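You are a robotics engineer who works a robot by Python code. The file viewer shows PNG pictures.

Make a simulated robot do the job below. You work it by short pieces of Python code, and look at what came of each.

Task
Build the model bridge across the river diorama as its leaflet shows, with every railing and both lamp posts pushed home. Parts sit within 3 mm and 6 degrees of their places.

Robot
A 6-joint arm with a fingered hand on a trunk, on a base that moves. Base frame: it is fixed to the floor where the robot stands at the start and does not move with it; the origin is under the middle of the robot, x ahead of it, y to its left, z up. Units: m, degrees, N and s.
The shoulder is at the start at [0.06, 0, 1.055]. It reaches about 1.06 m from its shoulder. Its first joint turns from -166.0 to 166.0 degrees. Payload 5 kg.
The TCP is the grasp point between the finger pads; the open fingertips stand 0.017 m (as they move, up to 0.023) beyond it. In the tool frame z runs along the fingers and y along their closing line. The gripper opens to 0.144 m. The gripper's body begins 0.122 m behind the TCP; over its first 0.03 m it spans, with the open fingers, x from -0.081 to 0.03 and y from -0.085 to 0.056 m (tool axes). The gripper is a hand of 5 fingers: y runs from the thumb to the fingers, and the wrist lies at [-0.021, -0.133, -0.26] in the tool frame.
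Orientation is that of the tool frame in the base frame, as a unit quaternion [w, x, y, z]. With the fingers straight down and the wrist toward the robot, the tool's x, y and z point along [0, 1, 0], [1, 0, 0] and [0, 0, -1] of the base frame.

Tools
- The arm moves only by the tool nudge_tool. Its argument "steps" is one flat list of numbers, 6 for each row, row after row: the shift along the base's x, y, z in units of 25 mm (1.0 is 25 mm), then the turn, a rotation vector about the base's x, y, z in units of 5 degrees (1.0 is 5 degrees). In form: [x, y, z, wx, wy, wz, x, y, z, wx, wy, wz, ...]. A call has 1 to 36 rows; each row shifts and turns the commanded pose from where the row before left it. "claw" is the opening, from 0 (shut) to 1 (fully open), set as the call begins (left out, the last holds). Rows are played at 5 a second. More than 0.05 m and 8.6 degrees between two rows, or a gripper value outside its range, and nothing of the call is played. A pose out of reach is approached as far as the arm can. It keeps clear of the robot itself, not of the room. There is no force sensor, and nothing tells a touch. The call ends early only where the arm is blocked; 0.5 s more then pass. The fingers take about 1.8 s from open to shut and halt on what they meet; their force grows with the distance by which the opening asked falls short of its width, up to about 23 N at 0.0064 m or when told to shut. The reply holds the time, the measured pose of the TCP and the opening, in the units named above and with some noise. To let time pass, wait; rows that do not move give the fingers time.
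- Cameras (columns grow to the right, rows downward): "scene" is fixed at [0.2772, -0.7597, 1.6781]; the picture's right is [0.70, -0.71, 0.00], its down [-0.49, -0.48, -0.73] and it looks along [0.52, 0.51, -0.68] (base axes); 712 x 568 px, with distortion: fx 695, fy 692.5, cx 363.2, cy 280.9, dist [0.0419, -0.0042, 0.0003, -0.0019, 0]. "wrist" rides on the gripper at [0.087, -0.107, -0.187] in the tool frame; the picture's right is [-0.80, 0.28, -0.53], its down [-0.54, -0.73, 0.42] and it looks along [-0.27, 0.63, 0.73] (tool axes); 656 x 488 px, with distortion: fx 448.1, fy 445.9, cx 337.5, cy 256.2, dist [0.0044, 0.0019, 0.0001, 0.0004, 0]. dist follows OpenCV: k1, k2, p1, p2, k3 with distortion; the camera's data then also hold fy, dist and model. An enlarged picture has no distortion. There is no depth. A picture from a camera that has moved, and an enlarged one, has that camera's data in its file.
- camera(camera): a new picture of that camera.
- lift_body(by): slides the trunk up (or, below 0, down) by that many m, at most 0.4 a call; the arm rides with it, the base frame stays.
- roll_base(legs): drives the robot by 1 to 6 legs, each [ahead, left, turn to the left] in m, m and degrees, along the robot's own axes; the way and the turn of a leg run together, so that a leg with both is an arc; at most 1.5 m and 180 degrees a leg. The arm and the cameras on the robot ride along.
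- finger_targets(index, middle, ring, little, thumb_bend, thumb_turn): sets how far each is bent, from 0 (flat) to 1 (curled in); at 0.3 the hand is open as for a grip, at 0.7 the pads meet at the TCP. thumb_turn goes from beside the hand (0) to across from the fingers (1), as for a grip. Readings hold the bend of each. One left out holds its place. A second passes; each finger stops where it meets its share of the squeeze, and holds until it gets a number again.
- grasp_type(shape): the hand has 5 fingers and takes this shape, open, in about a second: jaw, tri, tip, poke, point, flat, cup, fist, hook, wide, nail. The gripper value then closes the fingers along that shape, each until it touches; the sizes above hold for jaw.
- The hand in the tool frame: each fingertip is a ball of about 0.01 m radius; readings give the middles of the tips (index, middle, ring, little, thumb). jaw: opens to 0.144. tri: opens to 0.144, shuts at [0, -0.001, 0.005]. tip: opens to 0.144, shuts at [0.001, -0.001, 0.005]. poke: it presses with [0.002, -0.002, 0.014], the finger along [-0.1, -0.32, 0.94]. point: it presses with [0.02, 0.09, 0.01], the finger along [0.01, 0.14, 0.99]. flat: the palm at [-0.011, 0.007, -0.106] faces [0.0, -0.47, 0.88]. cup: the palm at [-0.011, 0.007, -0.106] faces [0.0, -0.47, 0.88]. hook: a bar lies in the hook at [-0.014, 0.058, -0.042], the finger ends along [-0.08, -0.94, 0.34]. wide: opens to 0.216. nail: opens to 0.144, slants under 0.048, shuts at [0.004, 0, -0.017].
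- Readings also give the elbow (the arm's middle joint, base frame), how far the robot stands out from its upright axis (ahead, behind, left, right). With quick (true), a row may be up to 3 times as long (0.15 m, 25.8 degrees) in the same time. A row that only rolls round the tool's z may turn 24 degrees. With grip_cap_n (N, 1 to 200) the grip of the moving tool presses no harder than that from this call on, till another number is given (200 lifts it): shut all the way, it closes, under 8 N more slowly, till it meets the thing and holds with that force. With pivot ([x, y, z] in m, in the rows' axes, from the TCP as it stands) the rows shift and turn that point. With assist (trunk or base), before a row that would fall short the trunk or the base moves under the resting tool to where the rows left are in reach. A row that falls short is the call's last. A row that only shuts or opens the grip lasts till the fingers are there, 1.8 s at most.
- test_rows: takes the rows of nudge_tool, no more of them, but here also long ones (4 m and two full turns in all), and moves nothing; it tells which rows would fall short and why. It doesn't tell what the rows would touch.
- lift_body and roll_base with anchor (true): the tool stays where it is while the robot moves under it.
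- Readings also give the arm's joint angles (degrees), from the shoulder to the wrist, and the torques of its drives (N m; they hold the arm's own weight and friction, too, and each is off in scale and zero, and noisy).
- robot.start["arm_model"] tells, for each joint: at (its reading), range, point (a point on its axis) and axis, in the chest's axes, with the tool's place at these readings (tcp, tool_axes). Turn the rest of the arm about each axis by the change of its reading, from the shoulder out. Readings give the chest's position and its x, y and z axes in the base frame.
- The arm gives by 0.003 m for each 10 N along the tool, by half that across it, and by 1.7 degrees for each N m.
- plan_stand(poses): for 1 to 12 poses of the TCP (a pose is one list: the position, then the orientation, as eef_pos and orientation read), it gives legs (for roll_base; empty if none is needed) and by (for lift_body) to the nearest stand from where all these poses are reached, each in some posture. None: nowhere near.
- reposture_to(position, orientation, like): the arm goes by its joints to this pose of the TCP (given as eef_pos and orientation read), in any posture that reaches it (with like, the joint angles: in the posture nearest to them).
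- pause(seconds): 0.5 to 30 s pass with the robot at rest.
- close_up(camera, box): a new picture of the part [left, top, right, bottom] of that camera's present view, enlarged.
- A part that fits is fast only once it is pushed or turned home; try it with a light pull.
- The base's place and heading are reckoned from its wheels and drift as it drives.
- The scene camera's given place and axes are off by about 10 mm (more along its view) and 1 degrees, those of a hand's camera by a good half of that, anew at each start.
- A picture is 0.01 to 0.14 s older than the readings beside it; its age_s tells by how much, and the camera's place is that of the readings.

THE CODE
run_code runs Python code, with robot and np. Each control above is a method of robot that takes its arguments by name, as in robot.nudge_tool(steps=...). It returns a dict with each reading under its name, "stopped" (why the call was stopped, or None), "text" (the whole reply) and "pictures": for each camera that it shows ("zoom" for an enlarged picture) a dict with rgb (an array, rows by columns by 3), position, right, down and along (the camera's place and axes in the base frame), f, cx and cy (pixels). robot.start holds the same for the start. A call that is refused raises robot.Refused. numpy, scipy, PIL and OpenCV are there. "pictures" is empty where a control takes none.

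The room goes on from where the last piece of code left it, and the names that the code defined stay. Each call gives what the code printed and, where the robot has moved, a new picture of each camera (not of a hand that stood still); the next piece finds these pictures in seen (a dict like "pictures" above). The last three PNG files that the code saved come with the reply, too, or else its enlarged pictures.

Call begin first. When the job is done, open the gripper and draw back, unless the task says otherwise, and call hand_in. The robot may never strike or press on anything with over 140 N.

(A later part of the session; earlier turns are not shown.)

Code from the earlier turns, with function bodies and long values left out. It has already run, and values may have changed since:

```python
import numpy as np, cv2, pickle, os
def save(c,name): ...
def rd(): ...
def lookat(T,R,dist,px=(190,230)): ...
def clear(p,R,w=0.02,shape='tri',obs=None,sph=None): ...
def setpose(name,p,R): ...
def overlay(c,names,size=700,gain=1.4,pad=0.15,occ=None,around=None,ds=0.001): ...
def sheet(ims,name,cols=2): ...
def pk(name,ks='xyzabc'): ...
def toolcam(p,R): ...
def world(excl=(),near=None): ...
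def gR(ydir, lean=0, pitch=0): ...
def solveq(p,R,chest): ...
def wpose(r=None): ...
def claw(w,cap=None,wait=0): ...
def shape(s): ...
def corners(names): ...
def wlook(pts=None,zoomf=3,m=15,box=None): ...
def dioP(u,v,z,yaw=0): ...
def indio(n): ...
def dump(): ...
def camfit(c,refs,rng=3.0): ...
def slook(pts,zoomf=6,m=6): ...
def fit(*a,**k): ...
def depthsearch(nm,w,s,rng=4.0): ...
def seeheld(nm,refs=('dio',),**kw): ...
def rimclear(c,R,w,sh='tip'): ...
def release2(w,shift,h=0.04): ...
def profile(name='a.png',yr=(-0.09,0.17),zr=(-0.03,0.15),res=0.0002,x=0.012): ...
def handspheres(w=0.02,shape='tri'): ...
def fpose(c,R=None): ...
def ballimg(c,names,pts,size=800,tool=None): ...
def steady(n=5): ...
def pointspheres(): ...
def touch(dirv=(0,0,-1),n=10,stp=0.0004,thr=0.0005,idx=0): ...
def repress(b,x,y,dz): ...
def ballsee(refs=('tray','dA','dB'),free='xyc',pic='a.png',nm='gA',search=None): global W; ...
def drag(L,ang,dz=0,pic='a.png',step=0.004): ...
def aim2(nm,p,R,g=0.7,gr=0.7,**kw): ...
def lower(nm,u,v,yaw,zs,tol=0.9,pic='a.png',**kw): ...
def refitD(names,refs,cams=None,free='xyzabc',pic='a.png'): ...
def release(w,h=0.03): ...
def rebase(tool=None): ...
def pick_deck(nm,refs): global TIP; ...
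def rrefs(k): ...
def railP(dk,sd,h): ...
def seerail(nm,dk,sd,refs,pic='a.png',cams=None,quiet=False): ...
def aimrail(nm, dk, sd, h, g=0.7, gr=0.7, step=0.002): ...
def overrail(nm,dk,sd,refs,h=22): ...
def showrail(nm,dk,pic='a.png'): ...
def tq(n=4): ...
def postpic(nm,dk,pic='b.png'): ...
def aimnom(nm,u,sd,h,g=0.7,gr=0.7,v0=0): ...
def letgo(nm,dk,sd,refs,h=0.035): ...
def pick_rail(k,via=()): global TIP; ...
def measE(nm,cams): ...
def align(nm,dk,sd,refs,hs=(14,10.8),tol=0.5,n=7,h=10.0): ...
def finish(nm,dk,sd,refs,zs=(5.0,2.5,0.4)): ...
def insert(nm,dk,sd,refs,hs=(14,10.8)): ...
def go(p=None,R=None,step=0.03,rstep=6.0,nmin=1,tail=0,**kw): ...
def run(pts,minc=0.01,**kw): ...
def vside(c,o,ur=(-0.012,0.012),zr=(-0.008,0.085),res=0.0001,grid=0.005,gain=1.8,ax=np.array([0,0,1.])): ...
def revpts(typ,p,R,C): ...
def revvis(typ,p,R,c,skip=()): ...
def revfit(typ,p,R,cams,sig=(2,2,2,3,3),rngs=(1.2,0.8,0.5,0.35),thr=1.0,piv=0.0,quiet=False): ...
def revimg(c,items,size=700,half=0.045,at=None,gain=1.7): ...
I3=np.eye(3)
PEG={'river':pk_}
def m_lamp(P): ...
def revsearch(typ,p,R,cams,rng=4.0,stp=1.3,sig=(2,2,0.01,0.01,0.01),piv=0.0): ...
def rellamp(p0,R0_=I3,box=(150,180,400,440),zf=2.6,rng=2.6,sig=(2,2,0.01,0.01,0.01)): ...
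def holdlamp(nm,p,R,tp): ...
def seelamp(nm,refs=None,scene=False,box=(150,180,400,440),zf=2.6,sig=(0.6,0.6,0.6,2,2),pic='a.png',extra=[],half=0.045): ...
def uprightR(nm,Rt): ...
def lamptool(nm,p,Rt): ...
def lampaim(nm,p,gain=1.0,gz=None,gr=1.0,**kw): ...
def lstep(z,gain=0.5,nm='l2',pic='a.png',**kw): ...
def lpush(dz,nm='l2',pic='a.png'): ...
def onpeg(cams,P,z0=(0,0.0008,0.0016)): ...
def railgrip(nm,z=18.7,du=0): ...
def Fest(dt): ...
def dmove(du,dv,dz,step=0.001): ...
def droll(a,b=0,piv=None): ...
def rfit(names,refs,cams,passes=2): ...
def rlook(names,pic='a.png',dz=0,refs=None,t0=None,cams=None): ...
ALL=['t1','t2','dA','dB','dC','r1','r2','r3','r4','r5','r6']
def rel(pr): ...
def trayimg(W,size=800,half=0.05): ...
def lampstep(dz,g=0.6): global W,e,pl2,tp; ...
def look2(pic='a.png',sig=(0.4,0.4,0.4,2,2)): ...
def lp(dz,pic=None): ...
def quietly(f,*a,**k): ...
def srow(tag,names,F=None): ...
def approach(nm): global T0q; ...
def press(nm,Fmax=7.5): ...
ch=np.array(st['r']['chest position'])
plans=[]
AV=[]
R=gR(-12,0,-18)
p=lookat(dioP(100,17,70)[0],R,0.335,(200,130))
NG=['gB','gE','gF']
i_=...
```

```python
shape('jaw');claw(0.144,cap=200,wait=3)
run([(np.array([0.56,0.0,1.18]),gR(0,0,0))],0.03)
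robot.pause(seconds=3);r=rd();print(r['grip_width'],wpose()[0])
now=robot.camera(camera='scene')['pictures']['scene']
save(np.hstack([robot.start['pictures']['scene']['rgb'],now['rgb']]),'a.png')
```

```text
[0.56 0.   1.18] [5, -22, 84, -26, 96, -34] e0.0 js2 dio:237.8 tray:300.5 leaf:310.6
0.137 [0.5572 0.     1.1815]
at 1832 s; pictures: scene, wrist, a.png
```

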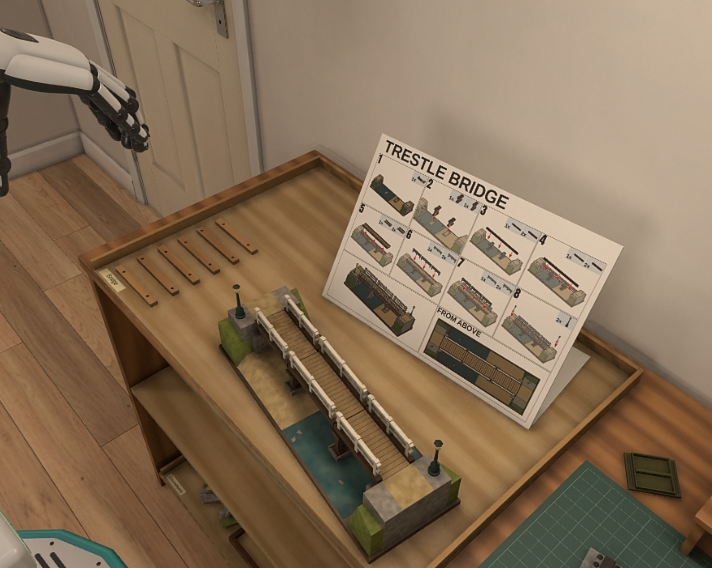

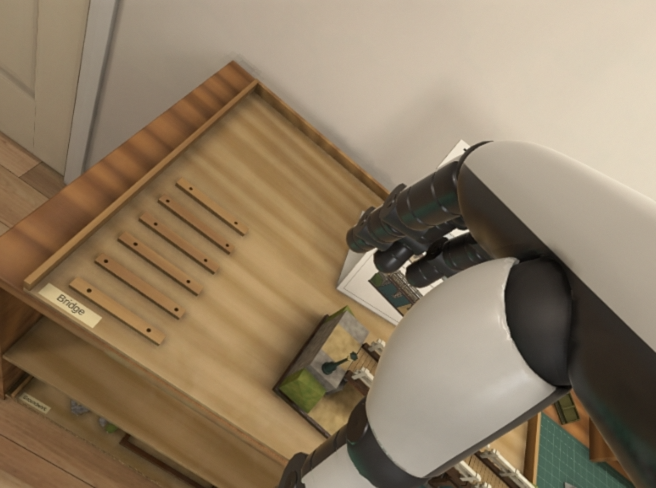

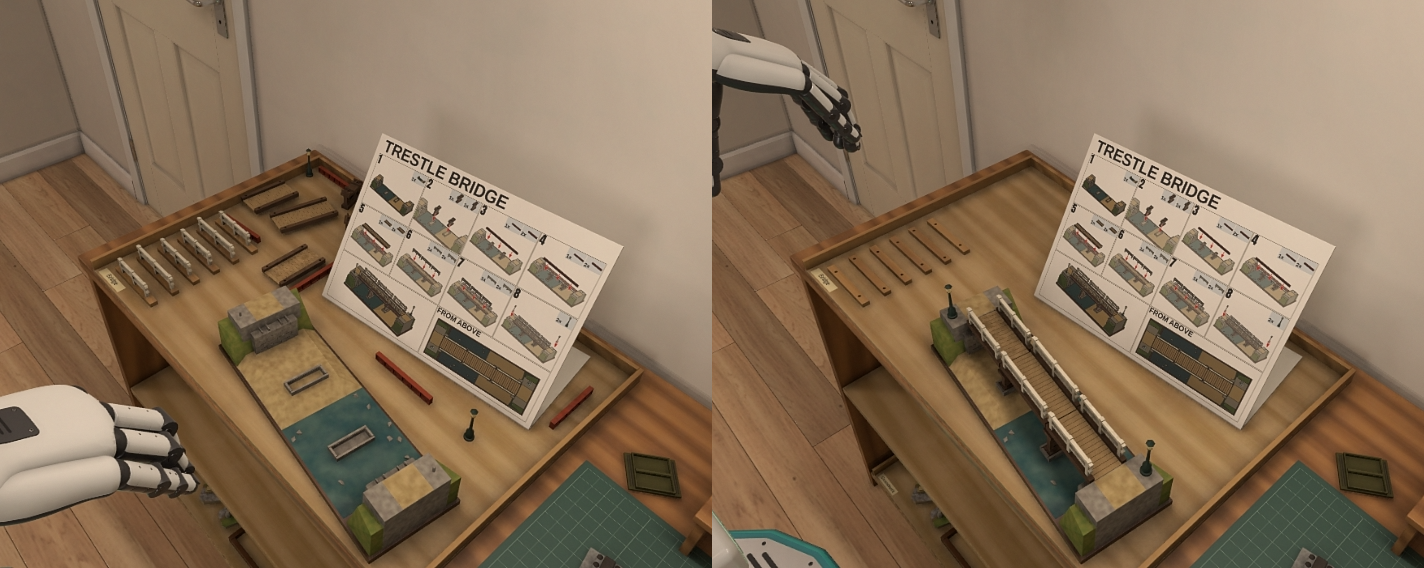

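Request:
hand_in()

```text
Handed in.
```

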